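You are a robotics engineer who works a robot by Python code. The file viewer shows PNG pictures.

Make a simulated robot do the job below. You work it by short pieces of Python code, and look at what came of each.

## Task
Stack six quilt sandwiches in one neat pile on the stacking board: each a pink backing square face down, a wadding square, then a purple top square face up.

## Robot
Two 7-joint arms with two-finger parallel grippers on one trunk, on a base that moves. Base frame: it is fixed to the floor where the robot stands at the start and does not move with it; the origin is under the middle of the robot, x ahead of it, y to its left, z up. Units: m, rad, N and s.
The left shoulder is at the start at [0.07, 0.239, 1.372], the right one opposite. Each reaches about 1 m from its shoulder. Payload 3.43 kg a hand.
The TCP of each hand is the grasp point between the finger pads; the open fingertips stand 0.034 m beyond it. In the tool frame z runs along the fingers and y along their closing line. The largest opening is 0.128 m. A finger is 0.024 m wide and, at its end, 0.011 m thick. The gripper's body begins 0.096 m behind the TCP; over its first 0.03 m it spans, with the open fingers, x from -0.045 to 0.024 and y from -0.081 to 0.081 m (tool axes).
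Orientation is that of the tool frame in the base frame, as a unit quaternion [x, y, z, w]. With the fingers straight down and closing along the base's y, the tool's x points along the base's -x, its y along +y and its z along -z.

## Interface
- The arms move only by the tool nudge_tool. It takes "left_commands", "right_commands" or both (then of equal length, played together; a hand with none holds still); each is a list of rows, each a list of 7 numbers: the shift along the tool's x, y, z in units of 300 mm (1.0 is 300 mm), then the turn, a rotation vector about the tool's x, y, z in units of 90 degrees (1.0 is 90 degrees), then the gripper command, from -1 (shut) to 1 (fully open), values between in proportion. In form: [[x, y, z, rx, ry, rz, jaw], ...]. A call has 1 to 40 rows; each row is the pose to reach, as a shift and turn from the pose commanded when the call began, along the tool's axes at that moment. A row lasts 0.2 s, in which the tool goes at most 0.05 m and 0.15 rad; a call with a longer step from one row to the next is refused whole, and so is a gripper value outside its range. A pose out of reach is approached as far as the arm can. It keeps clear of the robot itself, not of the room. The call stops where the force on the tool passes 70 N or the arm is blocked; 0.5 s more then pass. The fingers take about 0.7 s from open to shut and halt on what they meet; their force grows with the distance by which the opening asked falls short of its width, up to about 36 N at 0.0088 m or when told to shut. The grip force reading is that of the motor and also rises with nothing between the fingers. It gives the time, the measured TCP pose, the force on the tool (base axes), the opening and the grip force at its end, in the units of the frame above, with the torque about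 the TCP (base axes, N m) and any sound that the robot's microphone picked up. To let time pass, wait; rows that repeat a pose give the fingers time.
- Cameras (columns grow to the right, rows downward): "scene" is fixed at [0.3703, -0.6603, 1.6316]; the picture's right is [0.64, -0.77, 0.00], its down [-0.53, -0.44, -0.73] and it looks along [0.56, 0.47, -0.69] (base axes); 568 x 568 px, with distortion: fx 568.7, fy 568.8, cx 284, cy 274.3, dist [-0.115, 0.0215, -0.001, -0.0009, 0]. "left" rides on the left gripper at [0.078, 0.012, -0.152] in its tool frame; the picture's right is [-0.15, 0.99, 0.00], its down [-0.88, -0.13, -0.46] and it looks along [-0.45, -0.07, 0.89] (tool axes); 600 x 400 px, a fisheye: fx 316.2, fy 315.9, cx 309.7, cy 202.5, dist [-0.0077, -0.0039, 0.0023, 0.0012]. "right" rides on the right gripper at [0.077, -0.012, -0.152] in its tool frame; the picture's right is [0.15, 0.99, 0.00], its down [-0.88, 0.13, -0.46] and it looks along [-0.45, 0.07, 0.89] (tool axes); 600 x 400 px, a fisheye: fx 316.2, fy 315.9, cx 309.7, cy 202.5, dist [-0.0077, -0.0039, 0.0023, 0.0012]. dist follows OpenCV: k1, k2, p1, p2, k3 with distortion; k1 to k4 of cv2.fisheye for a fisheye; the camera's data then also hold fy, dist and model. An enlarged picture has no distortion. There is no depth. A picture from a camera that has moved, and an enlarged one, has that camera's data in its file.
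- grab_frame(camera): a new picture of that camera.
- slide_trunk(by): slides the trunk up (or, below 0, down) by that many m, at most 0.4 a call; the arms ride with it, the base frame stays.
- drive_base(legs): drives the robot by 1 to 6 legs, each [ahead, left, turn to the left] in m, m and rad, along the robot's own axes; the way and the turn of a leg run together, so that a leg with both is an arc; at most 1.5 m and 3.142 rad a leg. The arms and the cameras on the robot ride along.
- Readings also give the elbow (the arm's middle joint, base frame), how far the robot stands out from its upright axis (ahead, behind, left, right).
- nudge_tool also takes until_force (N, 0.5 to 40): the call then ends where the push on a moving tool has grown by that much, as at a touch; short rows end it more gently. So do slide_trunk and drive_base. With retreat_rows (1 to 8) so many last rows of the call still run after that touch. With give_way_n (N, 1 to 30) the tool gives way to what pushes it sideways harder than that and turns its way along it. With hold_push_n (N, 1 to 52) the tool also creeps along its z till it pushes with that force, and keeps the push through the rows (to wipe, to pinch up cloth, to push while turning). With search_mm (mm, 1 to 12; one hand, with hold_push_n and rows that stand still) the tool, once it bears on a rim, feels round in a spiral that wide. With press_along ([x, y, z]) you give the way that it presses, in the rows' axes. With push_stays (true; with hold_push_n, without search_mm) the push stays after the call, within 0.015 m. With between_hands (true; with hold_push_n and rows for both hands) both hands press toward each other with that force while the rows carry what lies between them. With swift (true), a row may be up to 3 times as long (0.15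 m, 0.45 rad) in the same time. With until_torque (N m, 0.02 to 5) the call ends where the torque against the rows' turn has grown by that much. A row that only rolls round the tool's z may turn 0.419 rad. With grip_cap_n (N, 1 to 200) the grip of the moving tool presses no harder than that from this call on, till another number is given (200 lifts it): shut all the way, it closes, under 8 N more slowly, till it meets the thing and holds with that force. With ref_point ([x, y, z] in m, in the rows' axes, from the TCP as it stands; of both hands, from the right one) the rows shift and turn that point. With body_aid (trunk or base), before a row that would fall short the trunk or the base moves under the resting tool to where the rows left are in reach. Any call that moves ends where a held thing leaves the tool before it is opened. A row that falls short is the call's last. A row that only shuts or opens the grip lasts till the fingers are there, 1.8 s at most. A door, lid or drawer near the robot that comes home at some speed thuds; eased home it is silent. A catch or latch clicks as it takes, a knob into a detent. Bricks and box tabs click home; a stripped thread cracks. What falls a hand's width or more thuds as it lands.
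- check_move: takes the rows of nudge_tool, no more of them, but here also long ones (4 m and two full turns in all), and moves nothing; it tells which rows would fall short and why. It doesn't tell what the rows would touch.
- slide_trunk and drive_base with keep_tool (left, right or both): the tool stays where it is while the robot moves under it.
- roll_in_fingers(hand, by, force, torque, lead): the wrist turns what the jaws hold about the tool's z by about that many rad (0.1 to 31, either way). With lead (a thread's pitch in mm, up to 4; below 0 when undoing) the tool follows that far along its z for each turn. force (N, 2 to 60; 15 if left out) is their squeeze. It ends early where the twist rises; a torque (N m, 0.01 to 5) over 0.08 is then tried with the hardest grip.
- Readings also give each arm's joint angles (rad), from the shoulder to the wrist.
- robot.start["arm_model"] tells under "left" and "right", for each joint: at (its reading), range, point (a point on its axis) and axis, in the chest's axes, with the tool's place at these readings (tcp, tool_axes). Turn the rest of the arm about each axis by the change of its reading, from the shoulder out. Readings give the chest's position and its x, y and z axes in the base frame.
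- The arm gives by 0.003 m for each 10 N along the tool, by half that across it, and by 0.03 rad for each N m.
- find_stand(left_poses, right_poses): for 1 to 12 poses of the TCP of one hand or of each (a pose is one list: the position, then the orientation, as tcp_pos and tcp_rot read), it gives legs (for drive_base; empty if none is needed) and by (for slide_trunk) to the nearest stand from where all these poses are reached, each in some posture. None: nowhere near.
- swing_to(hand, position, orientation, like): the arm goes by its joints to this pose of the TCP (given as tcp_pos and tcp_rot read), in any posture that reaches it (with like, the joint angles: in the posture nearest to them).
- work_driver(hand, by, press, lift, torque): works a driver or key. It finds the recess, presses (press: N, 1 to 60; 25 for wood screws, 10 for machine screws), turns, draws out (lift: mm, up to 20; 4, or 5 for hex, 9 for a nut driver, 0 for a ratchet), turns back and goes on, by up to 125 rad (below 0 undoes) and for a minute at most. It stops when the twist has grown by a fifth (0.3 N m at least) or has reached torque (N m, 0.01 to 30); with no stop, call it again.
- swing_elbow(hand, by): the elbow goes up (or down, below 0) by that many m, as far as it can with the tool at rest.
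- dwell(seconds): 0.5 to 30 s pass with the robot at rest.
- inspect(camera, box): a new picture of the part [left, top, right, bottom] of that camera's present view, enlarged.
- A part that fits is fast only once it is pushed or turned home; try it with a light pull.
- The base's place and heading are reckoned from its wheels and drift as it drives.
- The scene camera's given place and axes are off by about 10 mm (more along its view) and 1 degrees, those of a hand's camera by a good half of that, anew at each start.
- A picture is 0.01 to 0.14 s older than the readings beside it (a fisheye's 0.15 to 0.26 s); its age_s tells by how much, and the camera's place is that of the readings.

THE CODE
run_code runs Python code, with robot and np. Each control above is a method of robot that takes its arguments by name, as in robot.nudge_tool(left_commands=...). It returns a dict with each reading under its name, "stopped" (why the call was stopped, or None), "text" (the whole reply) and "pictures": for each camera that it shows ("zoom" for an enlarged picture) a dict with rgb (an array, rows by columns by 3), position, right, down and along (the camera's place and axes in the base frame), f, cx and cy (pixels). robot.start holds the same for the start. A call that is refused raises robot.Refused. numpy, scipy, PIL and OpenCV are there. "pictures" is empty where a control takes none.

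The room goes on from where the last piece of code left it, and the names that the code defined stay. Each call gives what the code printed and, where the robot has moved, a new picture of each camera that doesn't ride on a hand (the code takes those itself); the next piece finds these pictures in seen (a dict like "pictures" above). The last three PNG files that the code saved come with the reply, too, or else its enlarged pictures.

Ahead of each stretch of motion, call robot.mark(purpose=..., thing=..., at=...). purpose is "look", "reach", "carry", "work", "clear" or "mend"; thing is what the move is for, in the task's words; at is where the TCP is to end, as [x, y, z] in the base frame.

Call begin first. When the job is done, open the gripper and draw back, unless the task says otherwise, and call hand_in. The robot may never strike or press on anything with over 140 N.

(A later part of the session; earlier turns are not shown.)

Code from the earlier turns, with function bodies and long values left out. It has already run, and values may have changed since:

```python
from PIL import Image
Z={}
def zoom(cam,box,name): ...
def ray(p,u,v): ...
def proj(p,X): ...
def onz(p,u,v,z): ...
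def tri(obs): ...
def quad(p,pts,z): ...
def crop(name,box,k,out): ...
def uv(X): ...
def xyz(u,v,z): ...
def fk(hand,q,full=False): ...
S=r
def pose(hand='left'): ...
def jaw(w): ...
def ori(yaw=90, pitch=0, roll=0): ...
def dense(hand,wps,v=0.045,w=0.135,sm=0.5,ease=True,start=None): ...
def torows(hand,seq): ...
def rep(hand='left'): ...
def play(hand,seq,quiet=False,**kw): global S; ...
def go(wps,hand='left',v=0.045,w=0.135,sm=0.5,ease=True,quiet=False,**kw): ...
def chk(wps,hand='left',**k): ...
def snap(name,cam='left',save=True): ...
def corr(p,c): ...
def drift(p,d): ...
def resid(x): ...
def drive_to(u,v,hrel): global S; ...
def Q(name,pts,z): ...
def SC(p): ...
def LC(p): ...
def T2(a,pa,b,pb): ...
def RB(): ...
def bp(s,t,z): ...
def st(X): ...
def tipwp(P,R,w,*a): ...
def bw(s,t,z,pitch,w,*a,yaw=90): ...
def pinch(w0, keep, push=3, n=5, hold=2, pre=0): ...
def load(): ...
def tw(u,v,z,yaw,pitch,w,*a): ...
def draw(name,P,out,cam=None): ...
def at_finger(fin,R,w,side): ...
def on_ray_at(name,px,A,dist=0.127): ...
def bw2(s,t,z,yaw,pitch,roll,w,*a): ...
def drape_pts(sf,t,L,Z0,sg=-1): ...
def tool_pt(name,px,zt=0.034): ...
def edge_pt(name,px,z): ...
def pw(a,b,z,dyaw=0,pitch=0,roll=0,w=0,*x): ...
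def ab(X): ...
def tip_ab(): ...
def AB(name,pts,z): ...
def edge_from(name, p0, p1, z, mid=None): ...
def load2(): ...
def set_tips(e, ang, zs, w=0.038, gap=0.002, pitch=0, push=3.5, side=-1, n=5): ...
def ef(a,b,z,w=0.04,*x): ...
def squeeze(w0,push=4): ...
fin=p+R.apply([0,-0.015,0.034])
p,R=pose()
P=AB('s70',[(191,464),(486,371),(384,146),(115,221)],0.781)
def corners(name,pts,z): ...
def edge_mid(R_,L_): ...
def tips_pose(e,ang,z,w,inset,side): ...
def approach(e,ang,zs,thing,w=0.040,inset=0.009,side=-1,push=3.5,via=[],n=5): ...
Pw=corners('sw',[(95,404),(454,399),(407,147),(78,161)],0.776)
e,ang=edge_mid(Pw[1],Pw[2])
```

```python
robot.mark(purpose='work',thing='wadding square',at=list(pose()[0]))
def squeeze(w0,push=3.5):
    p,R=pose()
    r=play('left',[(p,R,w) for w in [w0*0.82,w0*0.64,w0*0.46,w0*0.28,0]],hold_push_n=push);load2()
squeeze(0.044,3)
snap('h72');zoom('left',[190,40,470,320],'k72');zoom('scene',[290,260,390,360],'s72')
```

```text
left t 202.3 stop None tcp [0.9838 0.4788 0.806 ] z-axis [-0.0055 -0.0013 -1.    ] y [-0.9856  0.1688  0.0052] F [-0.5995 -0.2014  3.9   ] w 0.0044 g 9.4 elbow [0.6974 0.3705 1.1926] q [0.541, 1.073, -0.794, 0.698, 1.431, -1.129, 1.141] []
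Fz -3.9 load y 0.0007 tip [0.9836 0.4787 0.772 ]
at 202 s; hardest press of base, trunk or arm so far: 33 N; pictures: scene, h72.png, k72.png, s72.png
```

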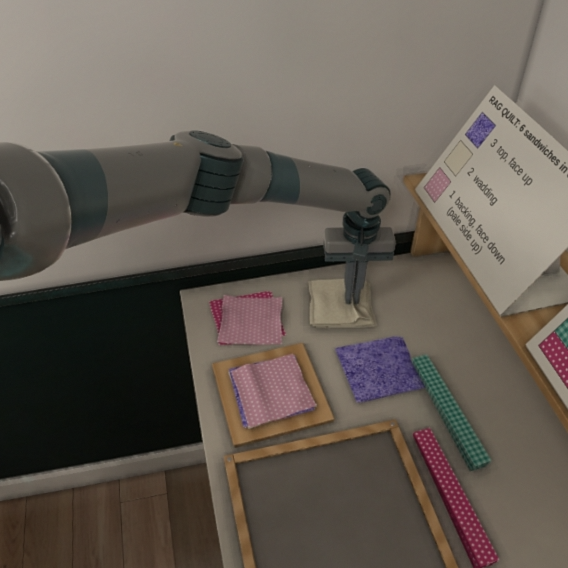

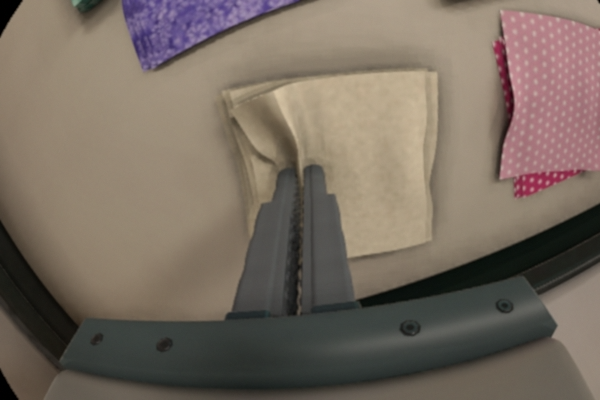

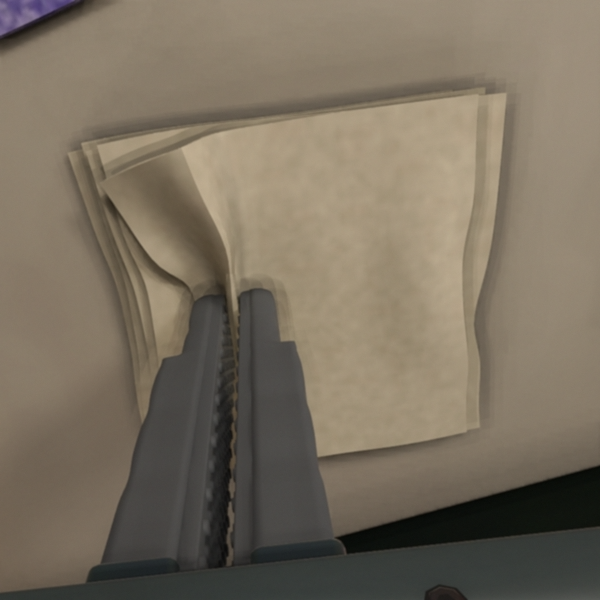

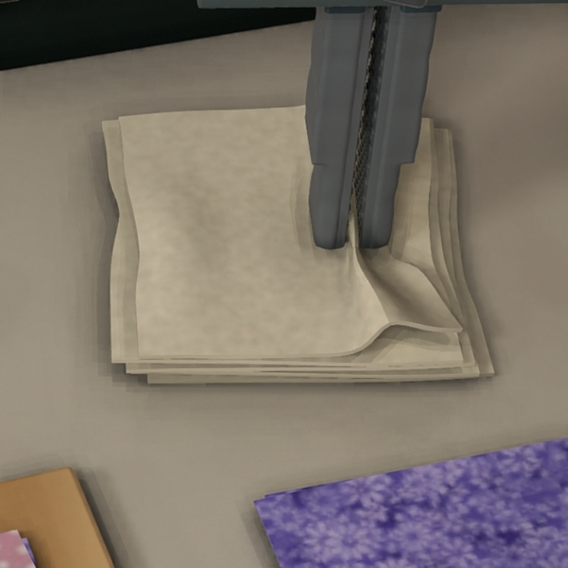

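```python
def lift_wps(side,h=0.115):
    # peel up along the square, then rise clear
    p,R=pose();tip=p+R.apply([0,0,0.034]);y=-side*R.apply([0,1,0]);y[2]=0
    return [tipwp(tip+y*0.002+[0,0,0.025],R,0,0.016),tipwp(tip+y*0.033+[0,0,0.085],R,0,0.026),tipwp(tip+y*0.045+[0,0,h],R,0,0.03)]
robot.mark(purpose='carry',thing='wadding square',at=list(pw(0.016,0,0.781,0,0)[0]))
go(lift_wps(-1)+[pw(-0.058,0,0.781+0.102,0)],v=0.038)
snap('h73');zoom('left',[200,40,420,260],'k73');zoom('scene',[190,325,290,425],'s73');zoom('scene',[290,260,390,345],'sw')
```

```text
left t 205.9 stop None tcp [0.7234 0.2851 0.916 ] z-axis [ 0.  0. -1.] y [-0.9894 -0.145   0.    ] F [0.1597 0.1204 0.7   ] w 0.0041 g 9.4 elbow [0.5982 0.4628 1.4132] q [0.068, 1.723, -1.025, 2.224, 0.99, -0.745, 2.808] []
at 207 s; hardest press of base, trunk or arm so far: 33 N; pictures: scene, k73.png, s73.png, sw.png
```

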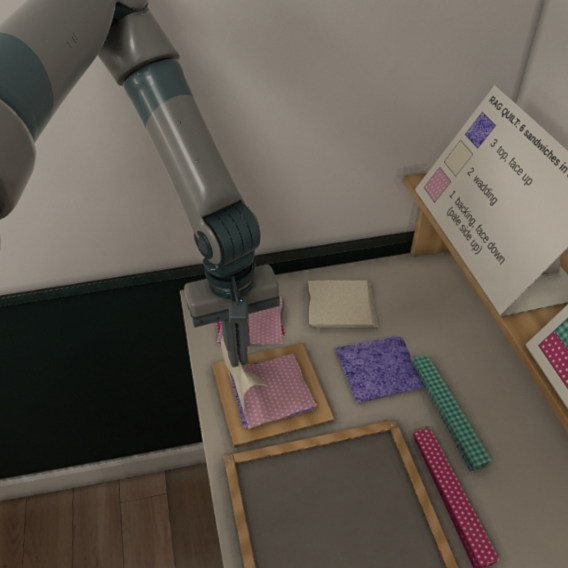

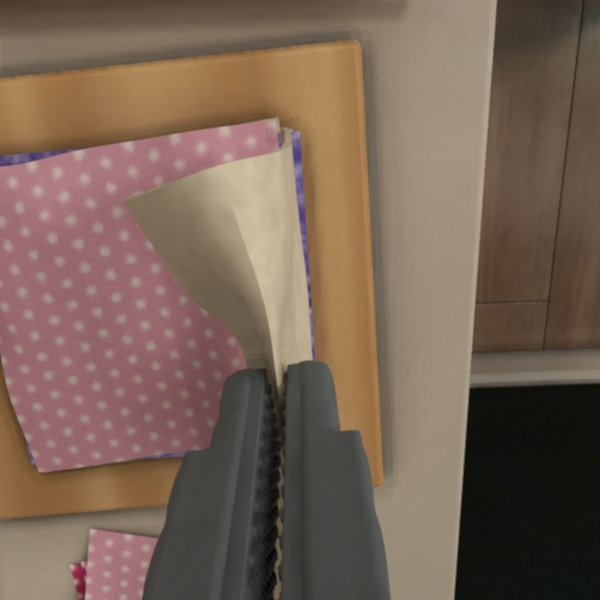

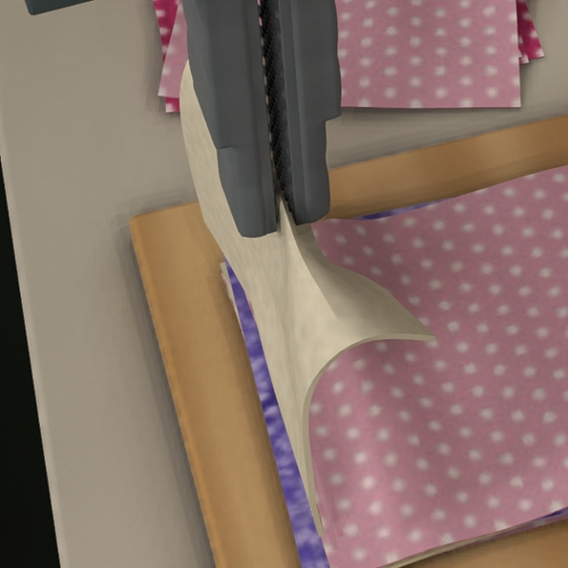

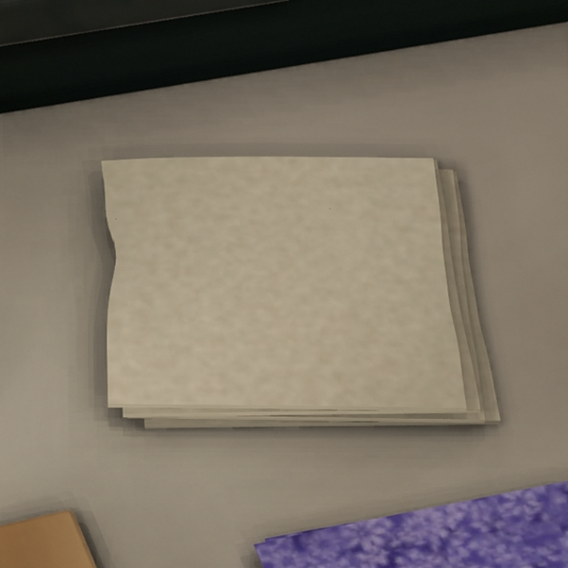

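```python
A=ab(st(T2('s73',(323,532),'k73',(283,128))));print(A,tip_ab());AB('k73',[(313,360)],A[2]);AB('s73',[(250,315),(205,222)],A[2])
```

```text
[0.7264 0.2236 0.8025] [0.0001, 0.0001]
[-0.0645 -0.059   0.8025] [-0.0583  0.0022  0.882 ]
k73 [[-0.0625, 0.0225, 0.8025]]
s73 [[-0.0629, 0.0236, 0.8025], [-0.0662, 0.0636, 0.8025]]
at 207 s; hardest press of base, trunk or arm so far: 33 N; pictures: none, as the robot has not moved
```

```python
def drape_wps(sg,a0,b,Z0,L=0.080,dyaw=0,pitch=0,bend=None,end=0.071,hend=0.013):
    # sg: direction of travel; a0: tips' place while hanging; end: travel from the stack's edge
    be=b if bend is None else bend;e0=-sg*0.0635
    return [pw(a0,b,Z0+L+0.003,dyaw,0,0,0,0.015),pw(a0+sg*0.002,b,Z0+L-0.007,dyaw,0,0,0,0.011),pw(a0+sg*0.010,b,Z0+L-0.017,dyaw,0,0,0,0.014),
            pw(e0+sg*0.035,b*0.7+be*0.3,Z0+L-0.035,dyaw,sg*pitch*0.3),pw(e0+sg*0.056,b*0.3+be*0.7,Z0+L-0.053,dyaw,sg*pitch*0.7),pw(e0+sg*end,be,Z0+hend,dyaw,sg*pitch)]
Z0=0.781
wps=drape_wps(1,-0.057,0.0,Z0);chk(wps);go(wps,v=0.018)
snap('h74');zoom('left',[200,40,480,320],'k74');zoom('scene',[205,320,335,450],'s74');print(tip_ab())
```

```text
every row is in reach
left t 209.9 stop None tcp [0.7877 0.2891 0.8282] z-axis [ 0.0034  0.0029 -1.    ] y [-0.9888 -0.1494 -0.0038] F [ 0.3611 -0.4792  1.3   ] w 0.0041 g 9.2 elbow [0.6071 0.4519 1.3014] q [0.115, 1.457, -0.97, 1.92, 1.056, -0.841, 2.604] []
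[ 0.0061 -0.0033  0.7942]
at 210 s; hardest press of base, trunk or arm so far: 33 N; pictures: scene, h74.png, k74.png, s74.png
```

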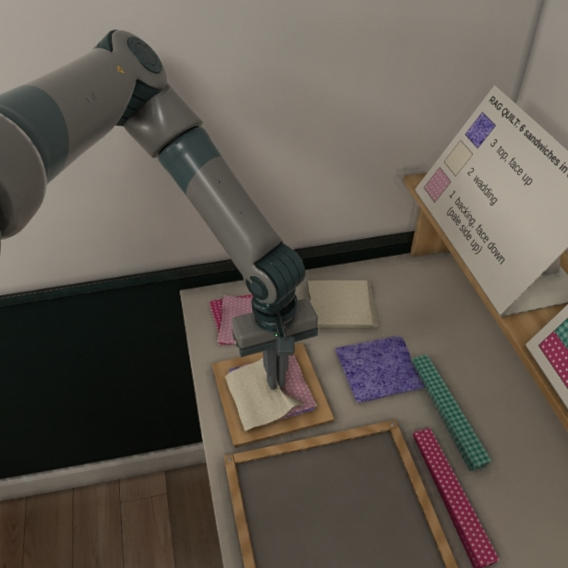

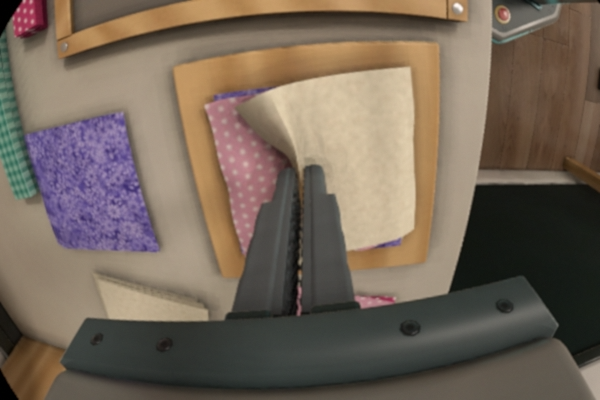

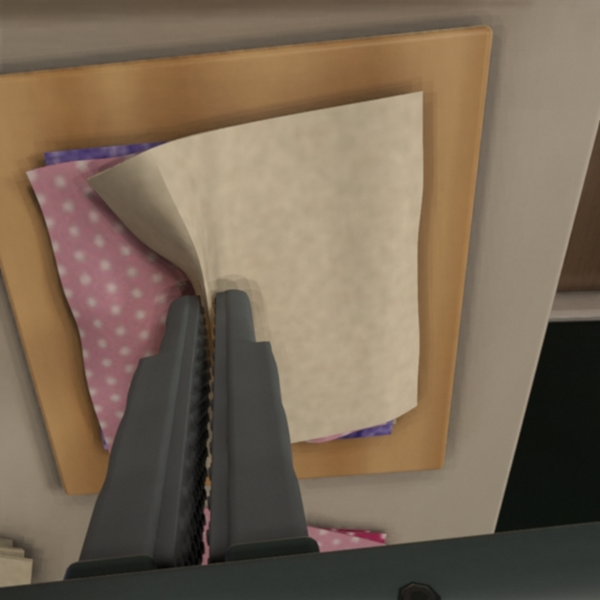

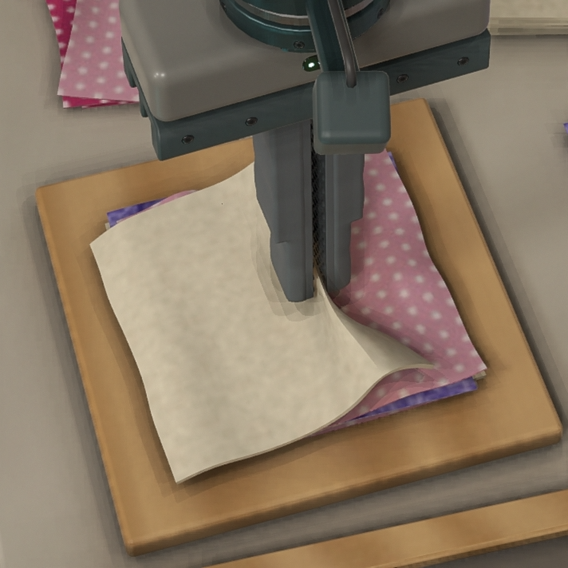

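```python
print(ab(st(T2('s74',(177,482),'k74',(422,92)))),ab(st(T2('s74',(90,244),'k74',(417,405)))))
go([pw(0.0145,-0.001,Z0+0.011,-1,0,0,0,0.008),pw(0.015,-0.001,Z0+0.001,-1,0,0,0,0.008)],sm=0.35,quiet=True)
p,R=pose();play('left',[(p-[0,0,0.001],R,0)]*4,hold_push_n=2.5);load2();print(tip_ab())
snap('h75');zoom('left',[200,40,480,320],'k75');zoom('scene',[205,320,335,450],'s75')
```

```text
[0.7216 0.2159 0.7787] [0.0004, 0.0004]
[0.7023 0.3397 0.7737] [0.0001, 0.0001]
[-0.0704 -0.0658  0.7787] [-0.071   0.0595  0.7737]
left t 212.2 stop None tcp [0.7968 0.2937 0.8176] z-axis [ 0.0029 -0.0034 -1.    ] y [-0.9902 -0.1396 -0.0024] F [ 0.9803 -0.1378  3.1   ] w 0.0042 g 8.7 elbow [0.6089 0.453  1.29  ] q [0.124, 1.429, -0.967, 1.862, 1.089, -0.834, 2.536] []
Fz -3.1 load y 0.0224 tip [0.7969 0.2936 0.7836]
[ 0.0156 -0.0003  0.7836]
at 212 s; hardest press of base, trunk or arm so far: 33 N; pictures: scene, h75.png, k75.png, s75.png
```

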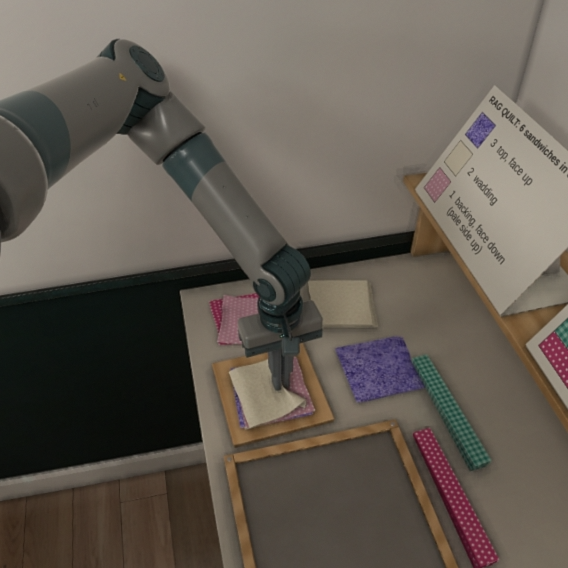

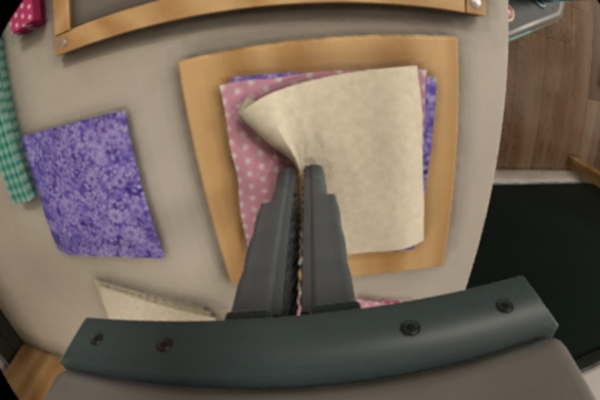

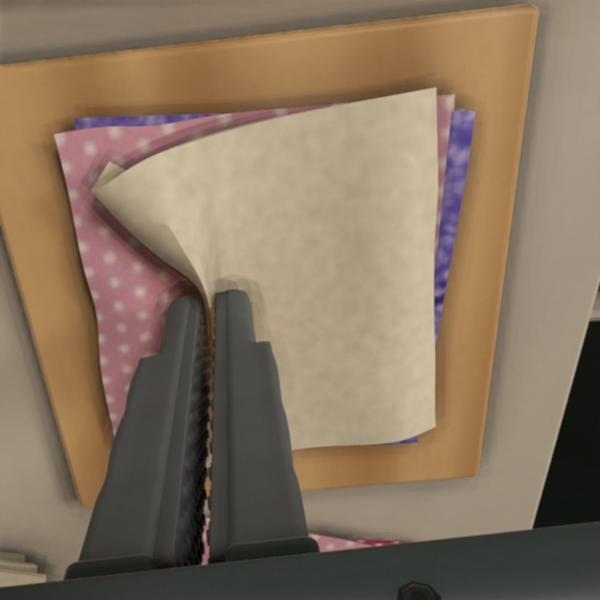

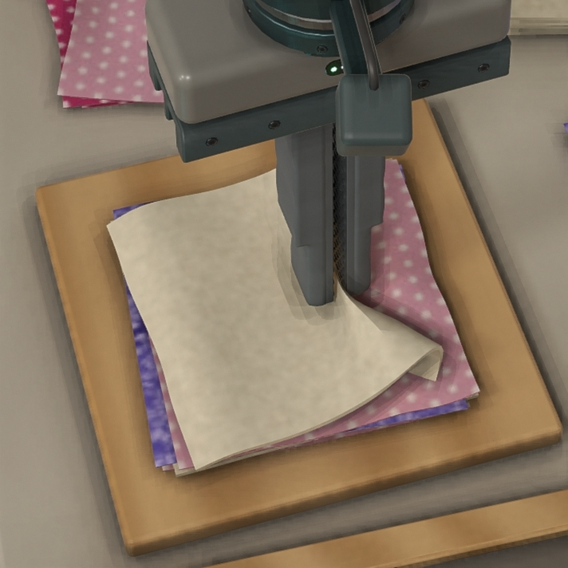

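```python
print('pink2');AB('s75',[(178,471),(479,393),(399,160)],0.779);print('purple1');AB('s75',[(155,467),(468,409),(114,208)],0.778)
robot.mark(purpose='mend',thing='wadding square',at=list(pw(0.013,-0.002,0.79,-4,0)[0]))
wps=[pw(0.004,-0.002,Z0+0.032,-4,12,0,0,0.012),pw(0.006,-0.002,Z0+0.028,-4,35,0,0,0.012),pw(0.012,-0.002,Z0+0.014,-4,35,0,0,0.008),pw(0.011,-0.002,Z0+0.010,-4,20,0,0,0.008)]
chk(wps);go(wps,sm=0.4)
snap('h76');zoom('left',[200,40,480,320],'k76');zoom('scene',[205,320,335,450],'s76');print(tip_ab())
```

```text
pink2
s75 [[-0.0689, -0.0612, 0.779], [0.0556, -0.0691, 0.779], [0.0677, 0.0522, 0.779]]
purple1
s75 [[-0.0767, -0.0558, 0.778], [0.0489, -0.0739, 0.778], [-0.0567, 0.0709, 0.778]]
every row is in reach
left t 218.0 stop None tcp [0.7813 0.2884 0.8208] z-axis [ 0.3382  0.0504 -0.9397] y [-0.9376 -0.0678 -0.3411] F [0.419 0.441 0.9  ] w 0.0043 g 8.8 elbow [0.4053 0.4122 1.143 ] q [-0.714, 0.857, 0.209, 2.053, 0.555, -1.066, 2.243] []
[ 0.0111 -0.0032  0.7888]
at 218 s; hardest press of base, trunk or arm so far: 33 N; pictures: scene, h76.png, k76.png, s76.png
```

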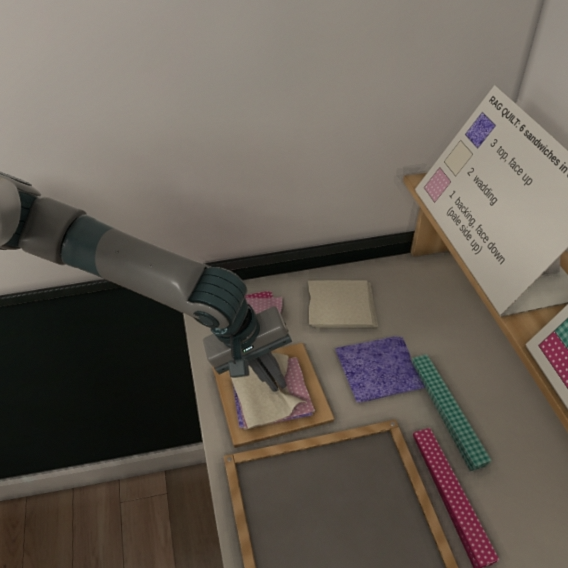

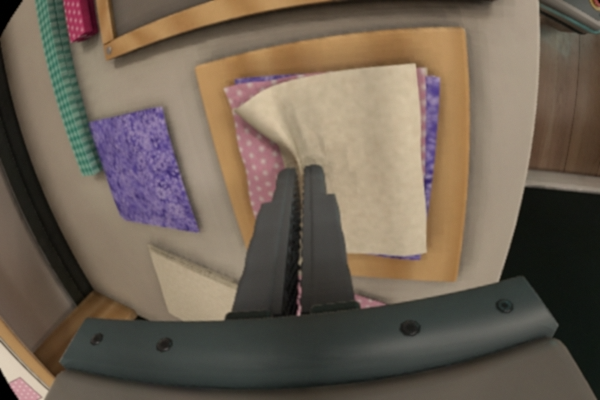

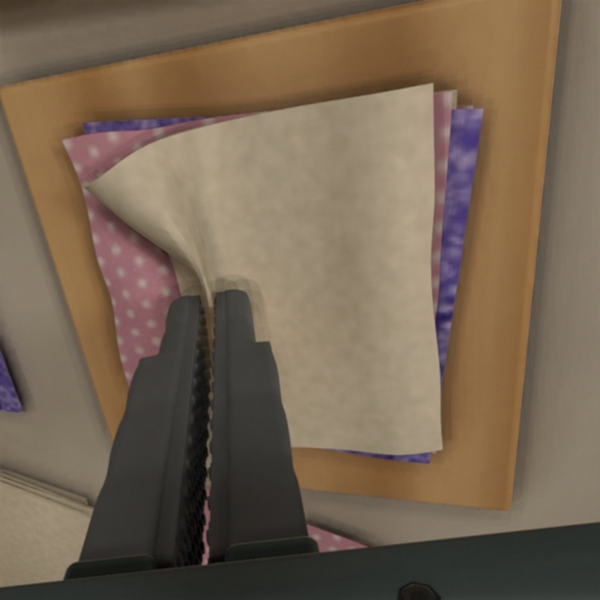

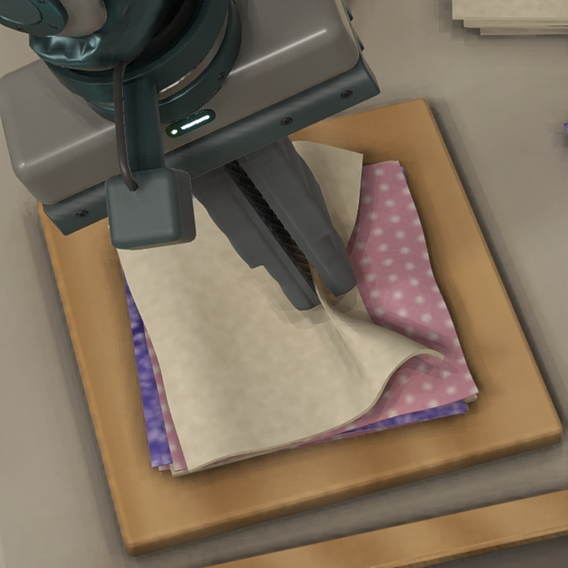

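```python
AB('k76',[(433,83),(442,450)],0.780)
wps=[pw(0.0125,-0.006,Z0+0.008,-5,0,0,0,0.006),pw(0.0125,-0.006,Z0+0.001,-5,0,0,0,0.008)]
go(wps,sm=0.35,w=0.11)
p,R=pose();play('left',[(p-[0,0,0.001],R,0)]*4,hold_push_n=2.5);load2();print(tip_ab())
snap('h77');zoom('left',[200,40,480,320],'k77');zoom('scene',[205,320,335,450],'s77')
```

```text
k76 [[-0.0652, -0.0648, 0.78], [-0.062, 0.062, 0.78]]
left t 219.6 stop None tcp [0.7945 0.2884 0.8145] z-axis [-0.0036  0.0017 -1.    ] y [-0.9982 -0.0604  0.0035] F [ 0.4201 -0.059  -0.2   ] w 0.0043 g 9.4 elbow [0.5032 0.4266 1.1565] q [-0.449, 1.021, 0.024, 1.874, 0.935, -1.314, 2.154] []
left t 220.7 stop None tcp [0.796  0.2881 0.8121] z-axis [-0.001   0.0027 -1.    ] y [-0.9982 -0.0604  0.0008] F [-0.2604  0.1794  2.7   ] w 0.0043 g 8.4 elbow [0.5036 0.4238 1.1559] q [-0.445, 1.019, 0.021, 1.869, 0.934, -1.312, 2.152] []
Fz -2.7 load y 0.0092 tip [0.796  0.2882 0.7781]
[ 0.0139 -0.0056  0.7781]
at 221 s; hardest press of base, trunk or arm so far: 33 N; pictures: scene, h77.png, k77.png, s77.png
```

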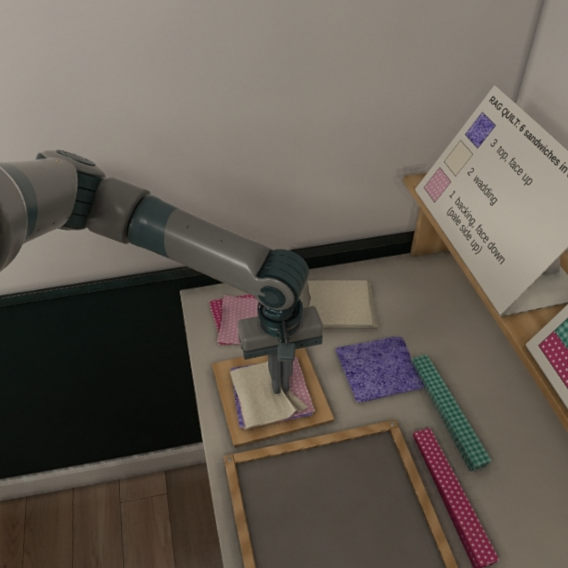

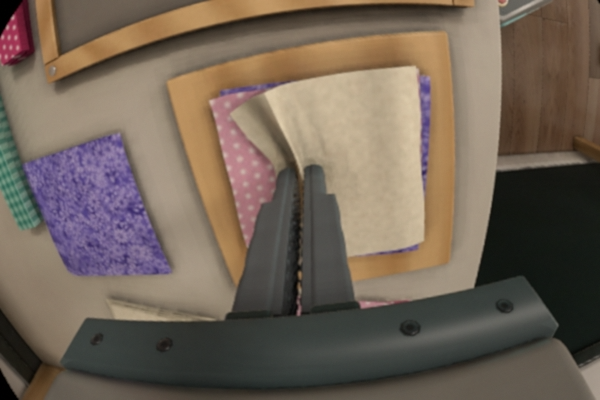

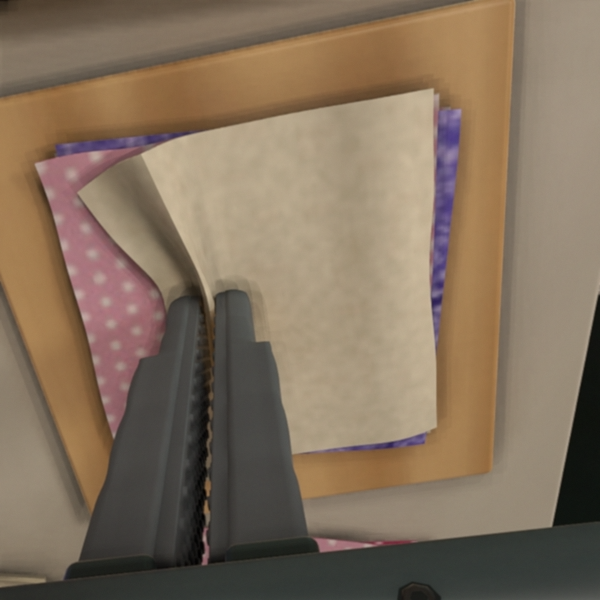

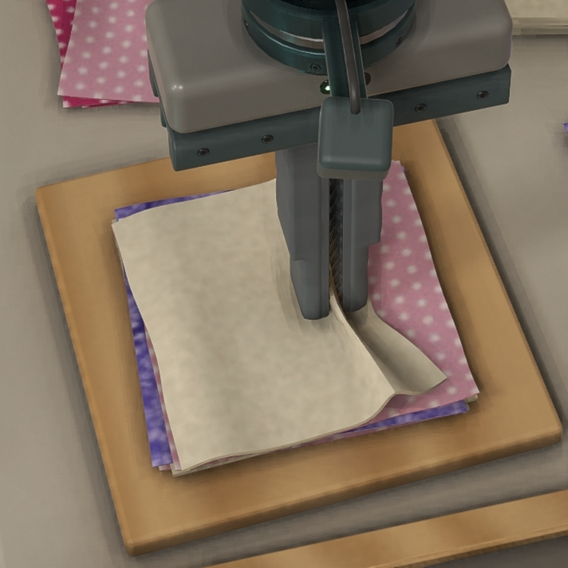

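```python
def spread(side,w1=0.036,push=2,n=7,rise=0.04):
    # side: the finger that stays (+1 near, -1 far)
    p,R=pose();w0=S['left_width'];fin=p+R.apply([0,side*w0/2,0.034])
    play('left',[at_finger(fin,R,w,side) for w in list(np.linspace(w0,w1,n+1)[1:])+[w1]],hold_push_n=push,quiet=True);load2()
robot.mark(purpose='work',thing='wadding square',at=list(pw(0.03,-0.006,0.779,-5)[0]))
spread(1,0.037)
snap('h78');zoom('scene',[205,320,335,450],'s78a')
p,R=pose();robot.mark(purpose='clear',thing='wadding square',at=list(p+[0,0,0.04]))
go([(p+[0,0,0.04],R,0.04)],v=0.022)
snap('h79');zoom('left',[200,40,480,320],'k79');zoom('scene',[205,320,335,450],'s79');zoom('scene',[325,325,435,415],'sp')
```

```text
Fz -3.1 load y -0.0069 tip [0.8106 0.2902 0.7793]
left t 224.0 stop None tcp [0.811  0.2917 0.8531] z-axis [-0.0035 -0.0028 -1.    ] y [-0.9983 -0.0577  0.0036] F [ 0.2604 -0.1794  0.2   ] w 0.0395 g 0.1 elbow [0.5147 0.4321 1.1743] q [-0.447, 1.07, 0.08, 1.913, 0.998, -1.367, 2.166] []
at 224 s; hardest press of base, trunk or arm so far: 33 N; pictures: scene, k79.png, s79.png, sp.png
```

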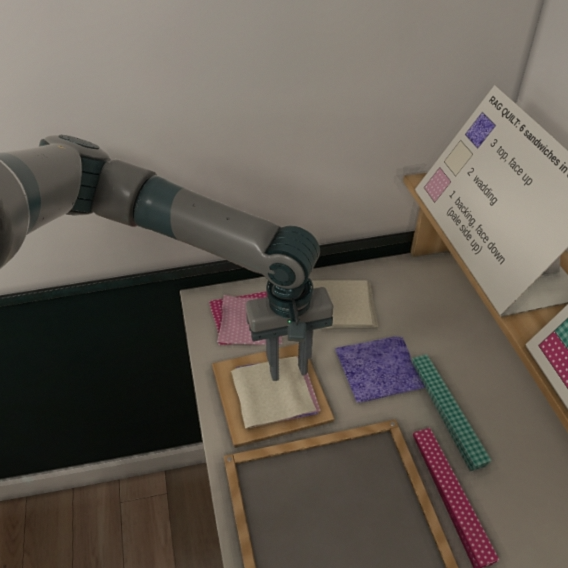

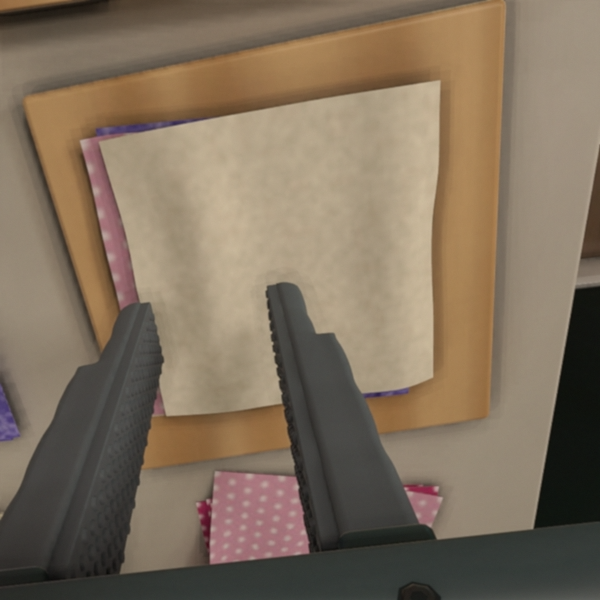

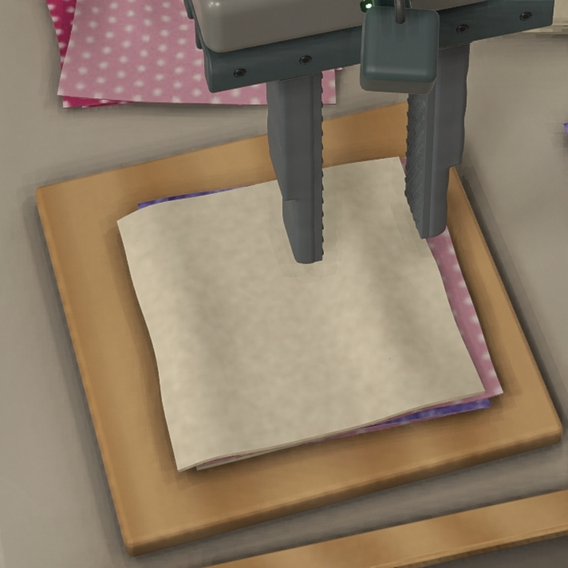

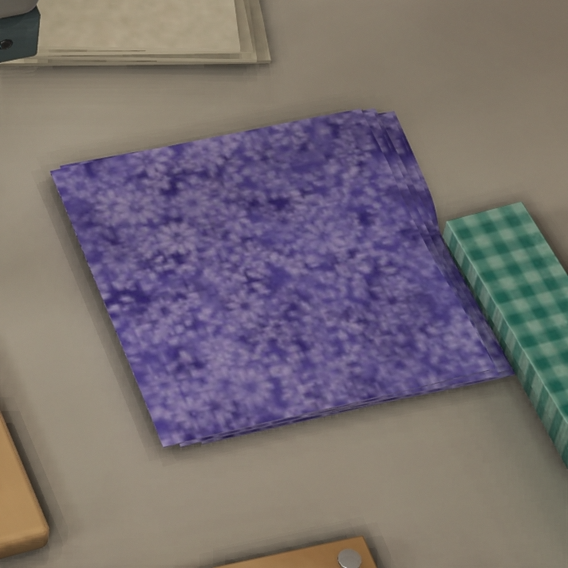

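```python
P=AB('s79',[(179,470),(484,391),(399,157),(117,222)],0.782);print(P.mean(0))
print('lower');AB('s79',[(502,394),(490,407),(139,203),(197,469)],0.777)
zoom('scene',[380,330,430,400],'spb')
Pp=corners('sp',[(162,446),(52,171)],0.7665)
```

```text
s79 [[-0.0688, -0.0627, 0.782], [0.057, -0.0707, 0.782], [0.0674, 0.0516, 0.782], [-0.0581, 0.0604, 0.782]]
[-0.0007 -0.0054  0.782 ]
lower
s79 [[0.0647, -0.0715, 0.777], [0.0578, -0.0755, 0.777], [-0.0456, 0.0705, 0.777], [-0.0614, -0.0618, 0.777]]
[[0.926, 0.2412, 0.7665], [0.9207, 0.3681, 0.7665]] [0.1271, 0.1271]
at 224 s; hardest press of base, trunk or arm so far: 33 N; pictures: spb.png
```

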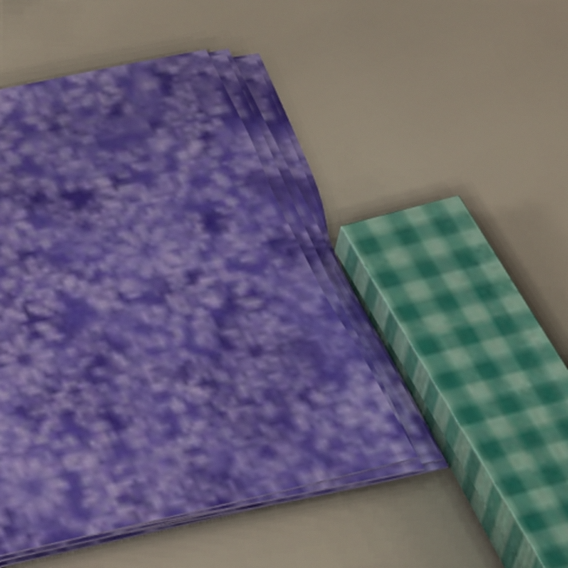

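```python
PA=-1.5;PC=np.array([0.0063,-0.0068])
corners('spb',[(415,457),(345,325),(300,250),(208,51)],0.7665);print('strip',corners('spb',[(340,227),(458,197)],0.775))
e,ang=np.array([1.0455,0.3098,0.7665]),2.4
approach(e,ang,0.7642,'purple top square',via=[tw(0.95,0.30,0.82,92,0,0.04)])
snap('h80');zoom('left',[230,115,350,235],'k80');zoom('scene',[335,325,435,425],'s80')
```

```text
[[1.0526, 0.249, 0.7665], [1.0504, 0.2874, 0.7665], [1.0478, 0.3104, 0.7665], [1.0473, 0.3735, 0.7665]] [0.1246, 0.0385, 0.0231, 0.0631]
[[1.0559, 0.309, 0.775], [1.0868, 0.3119, 0.775]] [0.031, 0.031]
strip [[1.0559 0.309  0.775 ]
 [1.0868 0.3119 0.775 ]]
every row is in reach
left t 228.0 stop None tcp [1.0152 0.3093 0.7983] z-axis [-0.0018  0.0009 -1.    ] y [-0.9991 -0.0425  0.0018] F [-0.8195 -0.2419  4.    ] w 0.0394 g 0.1 elbow [0.6828 0.3183 1.1131] q [0.372, 0.836, -0.304, 1.1, 0.894, -1.415, 1.721] []
Fz -4.0 load y -0.005 tip [1.0151 0.3094 0.7643]
at 228 s; hardest press of base, trunk or arm so far: 33 N; pictures: scene, h80.png, k80.png, s80.png
```

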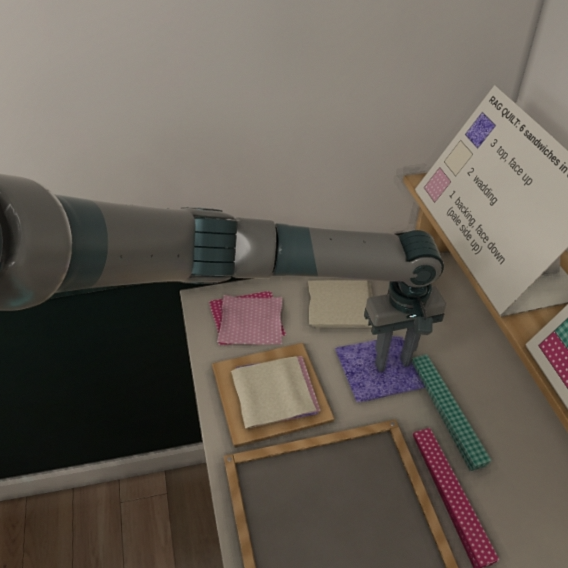

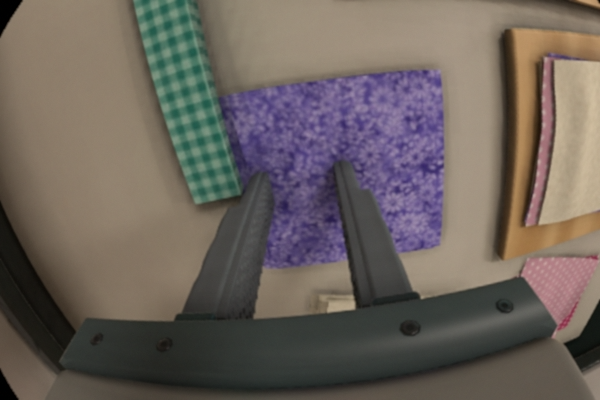

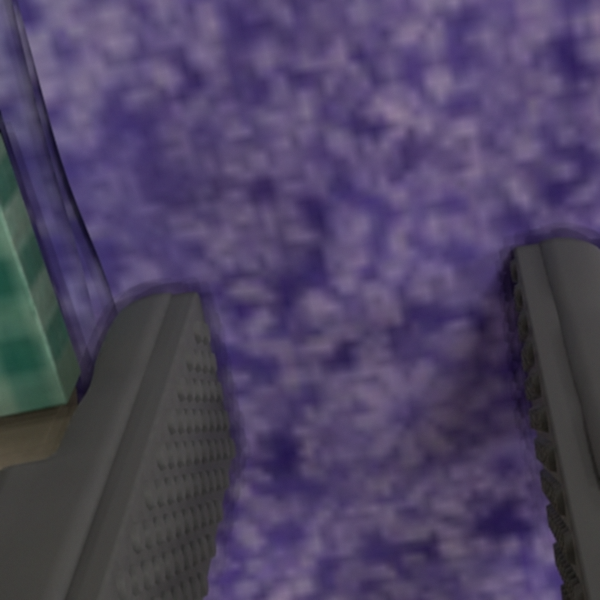

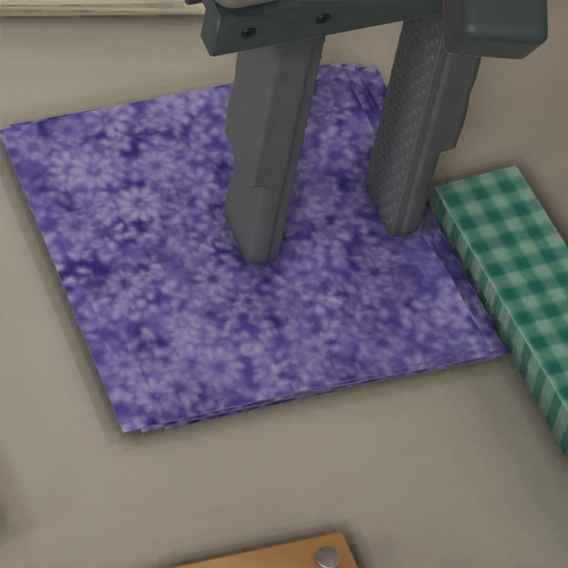

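```python
def squeeze(w0,push=3.5):
    p,R=pose()
    ws=[w0*0.8,w0*0.6,w0*0.4,w0*0.2,0,0]
    play('left',[(p+R.apply([0,0,0.00003*(i+1)]),R,w) for i,w in enumerate(ws)],hold_push_n=push);load2()
robot.mark(purpose='work',thing='purple top square',at=list(pose()[0]))
squeeze(0.040)
snap('h81');zoom('left',[190,40,470,320],'k81');zoom('scene',[335,325,435,425],'s81')
```

```text
left t 235.4 stop None tcp [1.0149 0.3097 0.7983] z-axis [ 0.0026  0.0054 -1.    ] y [-0.9992 -0.0398 -0.0028] F [0.0371 1.2801 3.5   ] w 0.002 g 35.7 elbow [0.6824 0.3217 1.1075] q [0.361, 0.84, -0.3, 1.114, 0.89, -1.407, 1.724] []
Fz -3.5 load y 0.0057 tip [1.0149 0.3099 0.7643]
at 235 s; hardest press of base, trunk or arm so far: 33 N; pictures: scene, h81.png, k81.png, s81.png
```

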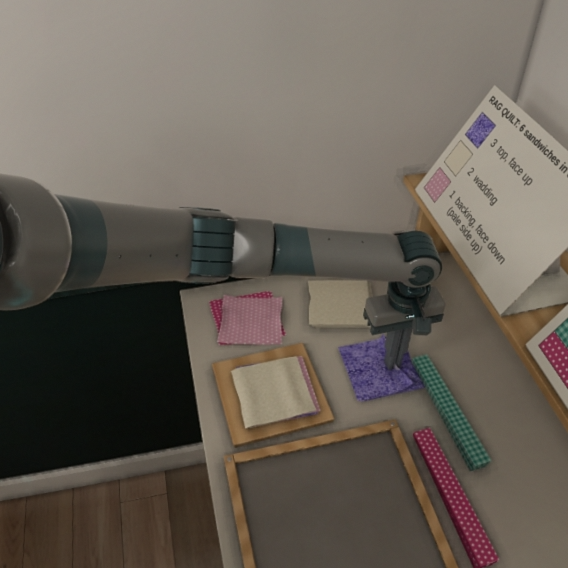

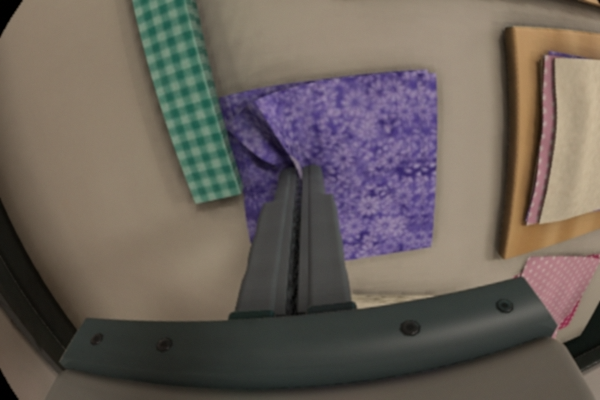

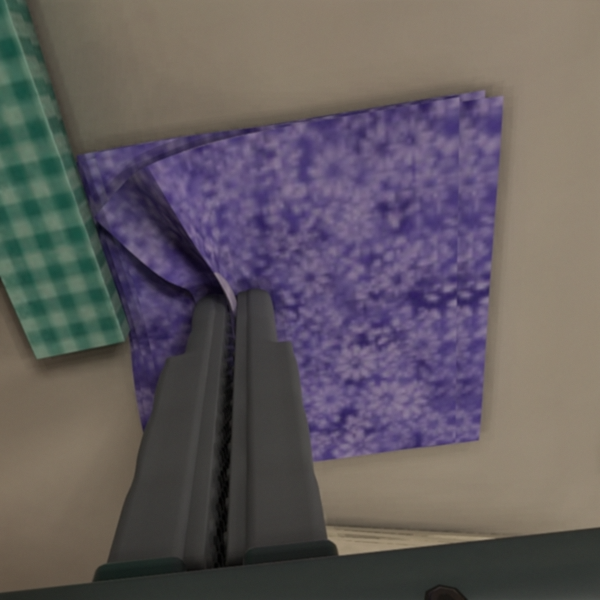

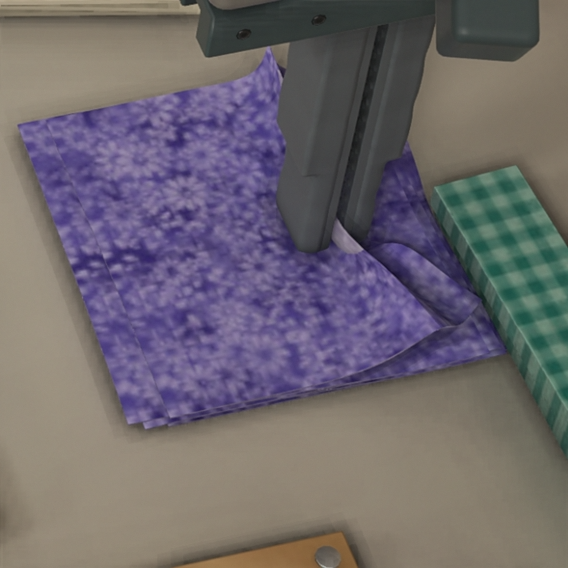

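```python
robot.mark(purpose='carry',thing='purple top square',at=list(pw(0.016,0,0.781,0,0)[0]))
go(lift_wps(-1,0.125)+[pw(-0.058,0,0.783+0.100,0)],v=0.038)
snap('h82');zoom('left',[200,40,420,260],'k82');zoom('scene',[195,330,295,430],'s82');zoom('scene',[325,325,435,415],'sp')
```

```text
left t 238.9 stop None tcp [0.7302 0.2827 0.9177] z-axis [-0.0063  0.0007 -1.    ] y [-0.9977 -0.0676  0.0062] F [-0.5799 -0.0613 -0.8   ] w 0.002 g 36.4 elbow [0.4304 0.4396 1.1894] q [-0.777, 0.977, 0.461, 2.215, 1.005, -1.522, 2.208] []
at 239 s; hardest press of base, trunk or arm so far: 33 N; pictures: scene, k82.png, s82.png, sp.png
```

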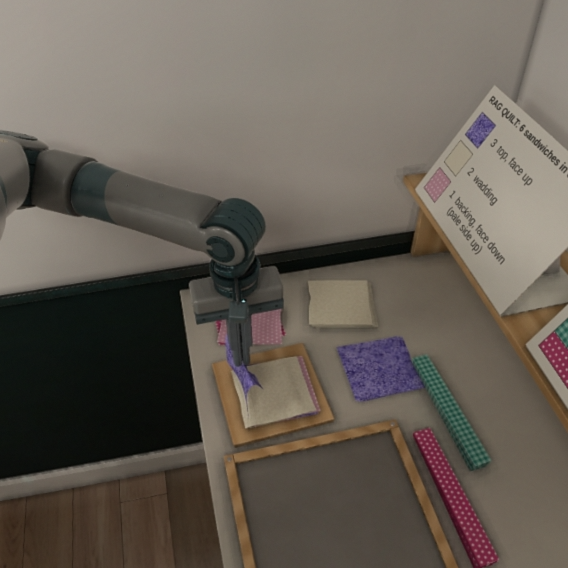

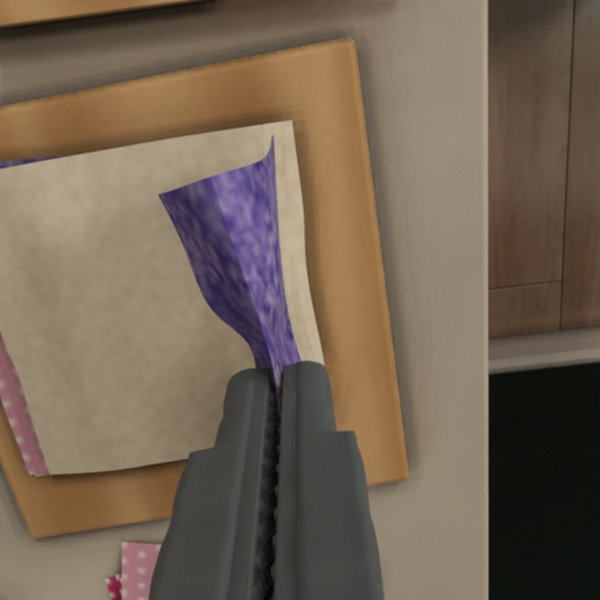

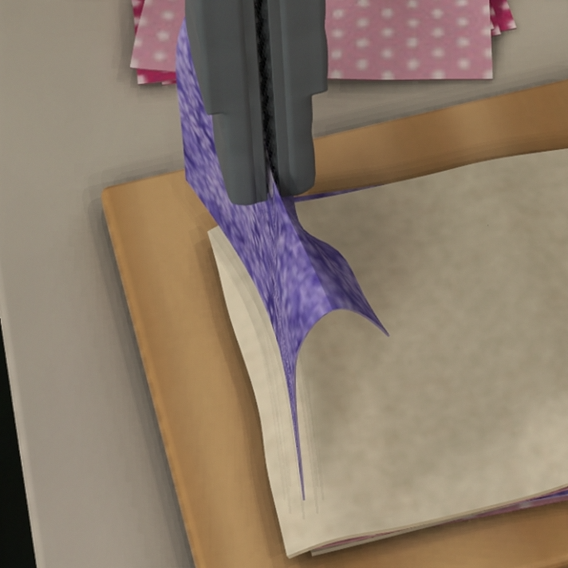

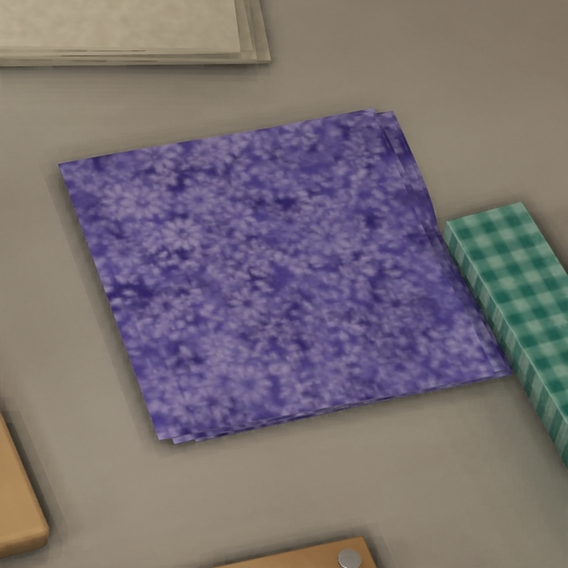

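```python
A=ab(st(T2('s82',(304,500),'k82',(273,135))));print(A,tip_ab());AB('k82',[(299,360)],A[2]);AB('s82',[(262,298),(186,178)],A[2])
def lay_wps(sg,a0,b,Z0,L=0.080,dyaw=0,pitch=30,shift=0.0,bend=None,dyaw2=None):
    be=b if bend is None else bend;d2=dyaw if dyaw2 is None else dyaw2;e0=-sg*0.0635+shift;af=e0+sg*0.078
    return [pw(a0,b,Z0+L+0.003,dyaw,0,0,0,0.015),pw(a0+sg*0.002,b,Z0+L-0.007,dyaw,0,0,0,0.011),pw(a0+sg*0.011,b,Z0+L-0.017,dyaw,0,0,0,0.014),
            pw(e0+sg*0.040,b*0.7+be*0.3,Z0+L-0.034,dyaw,sg*pitch*0.3),pw(e0+sg*0.062,b*0.3+be*0.7,Z0+0.032,d2,sg*pitch*0.7),pw(af-sg*0.003,be,Z0+0.022,d2,sg*pitch)],\
           [pw(af,be,Z0+0.010,d2,sg*pitch*0.9,0,0,0.008),pw(af,be,Z0+0.006,d2,0,0,0,0.008),pw(af,be,Z0+0.0005,d2,0,0,0,0.008)]
```

```text
[0.7298 0.2229 0.8046] [0.0007, 0.0007]
[-0.0603 -0.0606  0.8046] [-0.0562 -0.0009  0.8837]
k82 [[-0.0566, 0.018, 0.8046]]
s82 [[-0.058, 0.0137, 0.8046], [-0.072, 0.0661, 0.8046]]
at 239 s; hardest press of base, trunk or arm so far: 33 N; pictures: none, as the robot has not moved
```

```python
Z0=0.782
w1,w2=lay_wps(1,-0.055,-0.003,Z0,0.080,-2,28,0.006,bend=0.0,dyaw2=0);chk(w1+w2,v=0.018)
go(w1,v=0.018)
snap('h83');zoom('left',[200,40,480,320],'k83');zoom('scene',[205,320,335,450],'s83');print(tip_ab())
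```

```text
every row is in reach
left t 241.6 stop None tcp [0.7858 0.2872 0.834 ] z-axis [ 0.47    0.0221 -0.8824] y [-0.8808 -0.053  -0.4704] F [-0.36   -0.0208 -0.2   ] w 0.002 g 35.3 elbow [0.3569 0.3786 1.1159] q [-0.744, 0.693, 0.34, 2.089, 0.515, -0.99, 2.073] []
[ 0.0157 -0.0002  0.804 ]
at 242 s; hardest press of base, trunk or arm so far: 33 N; pictures: scene, h83.png, k83.png, s83.png
```

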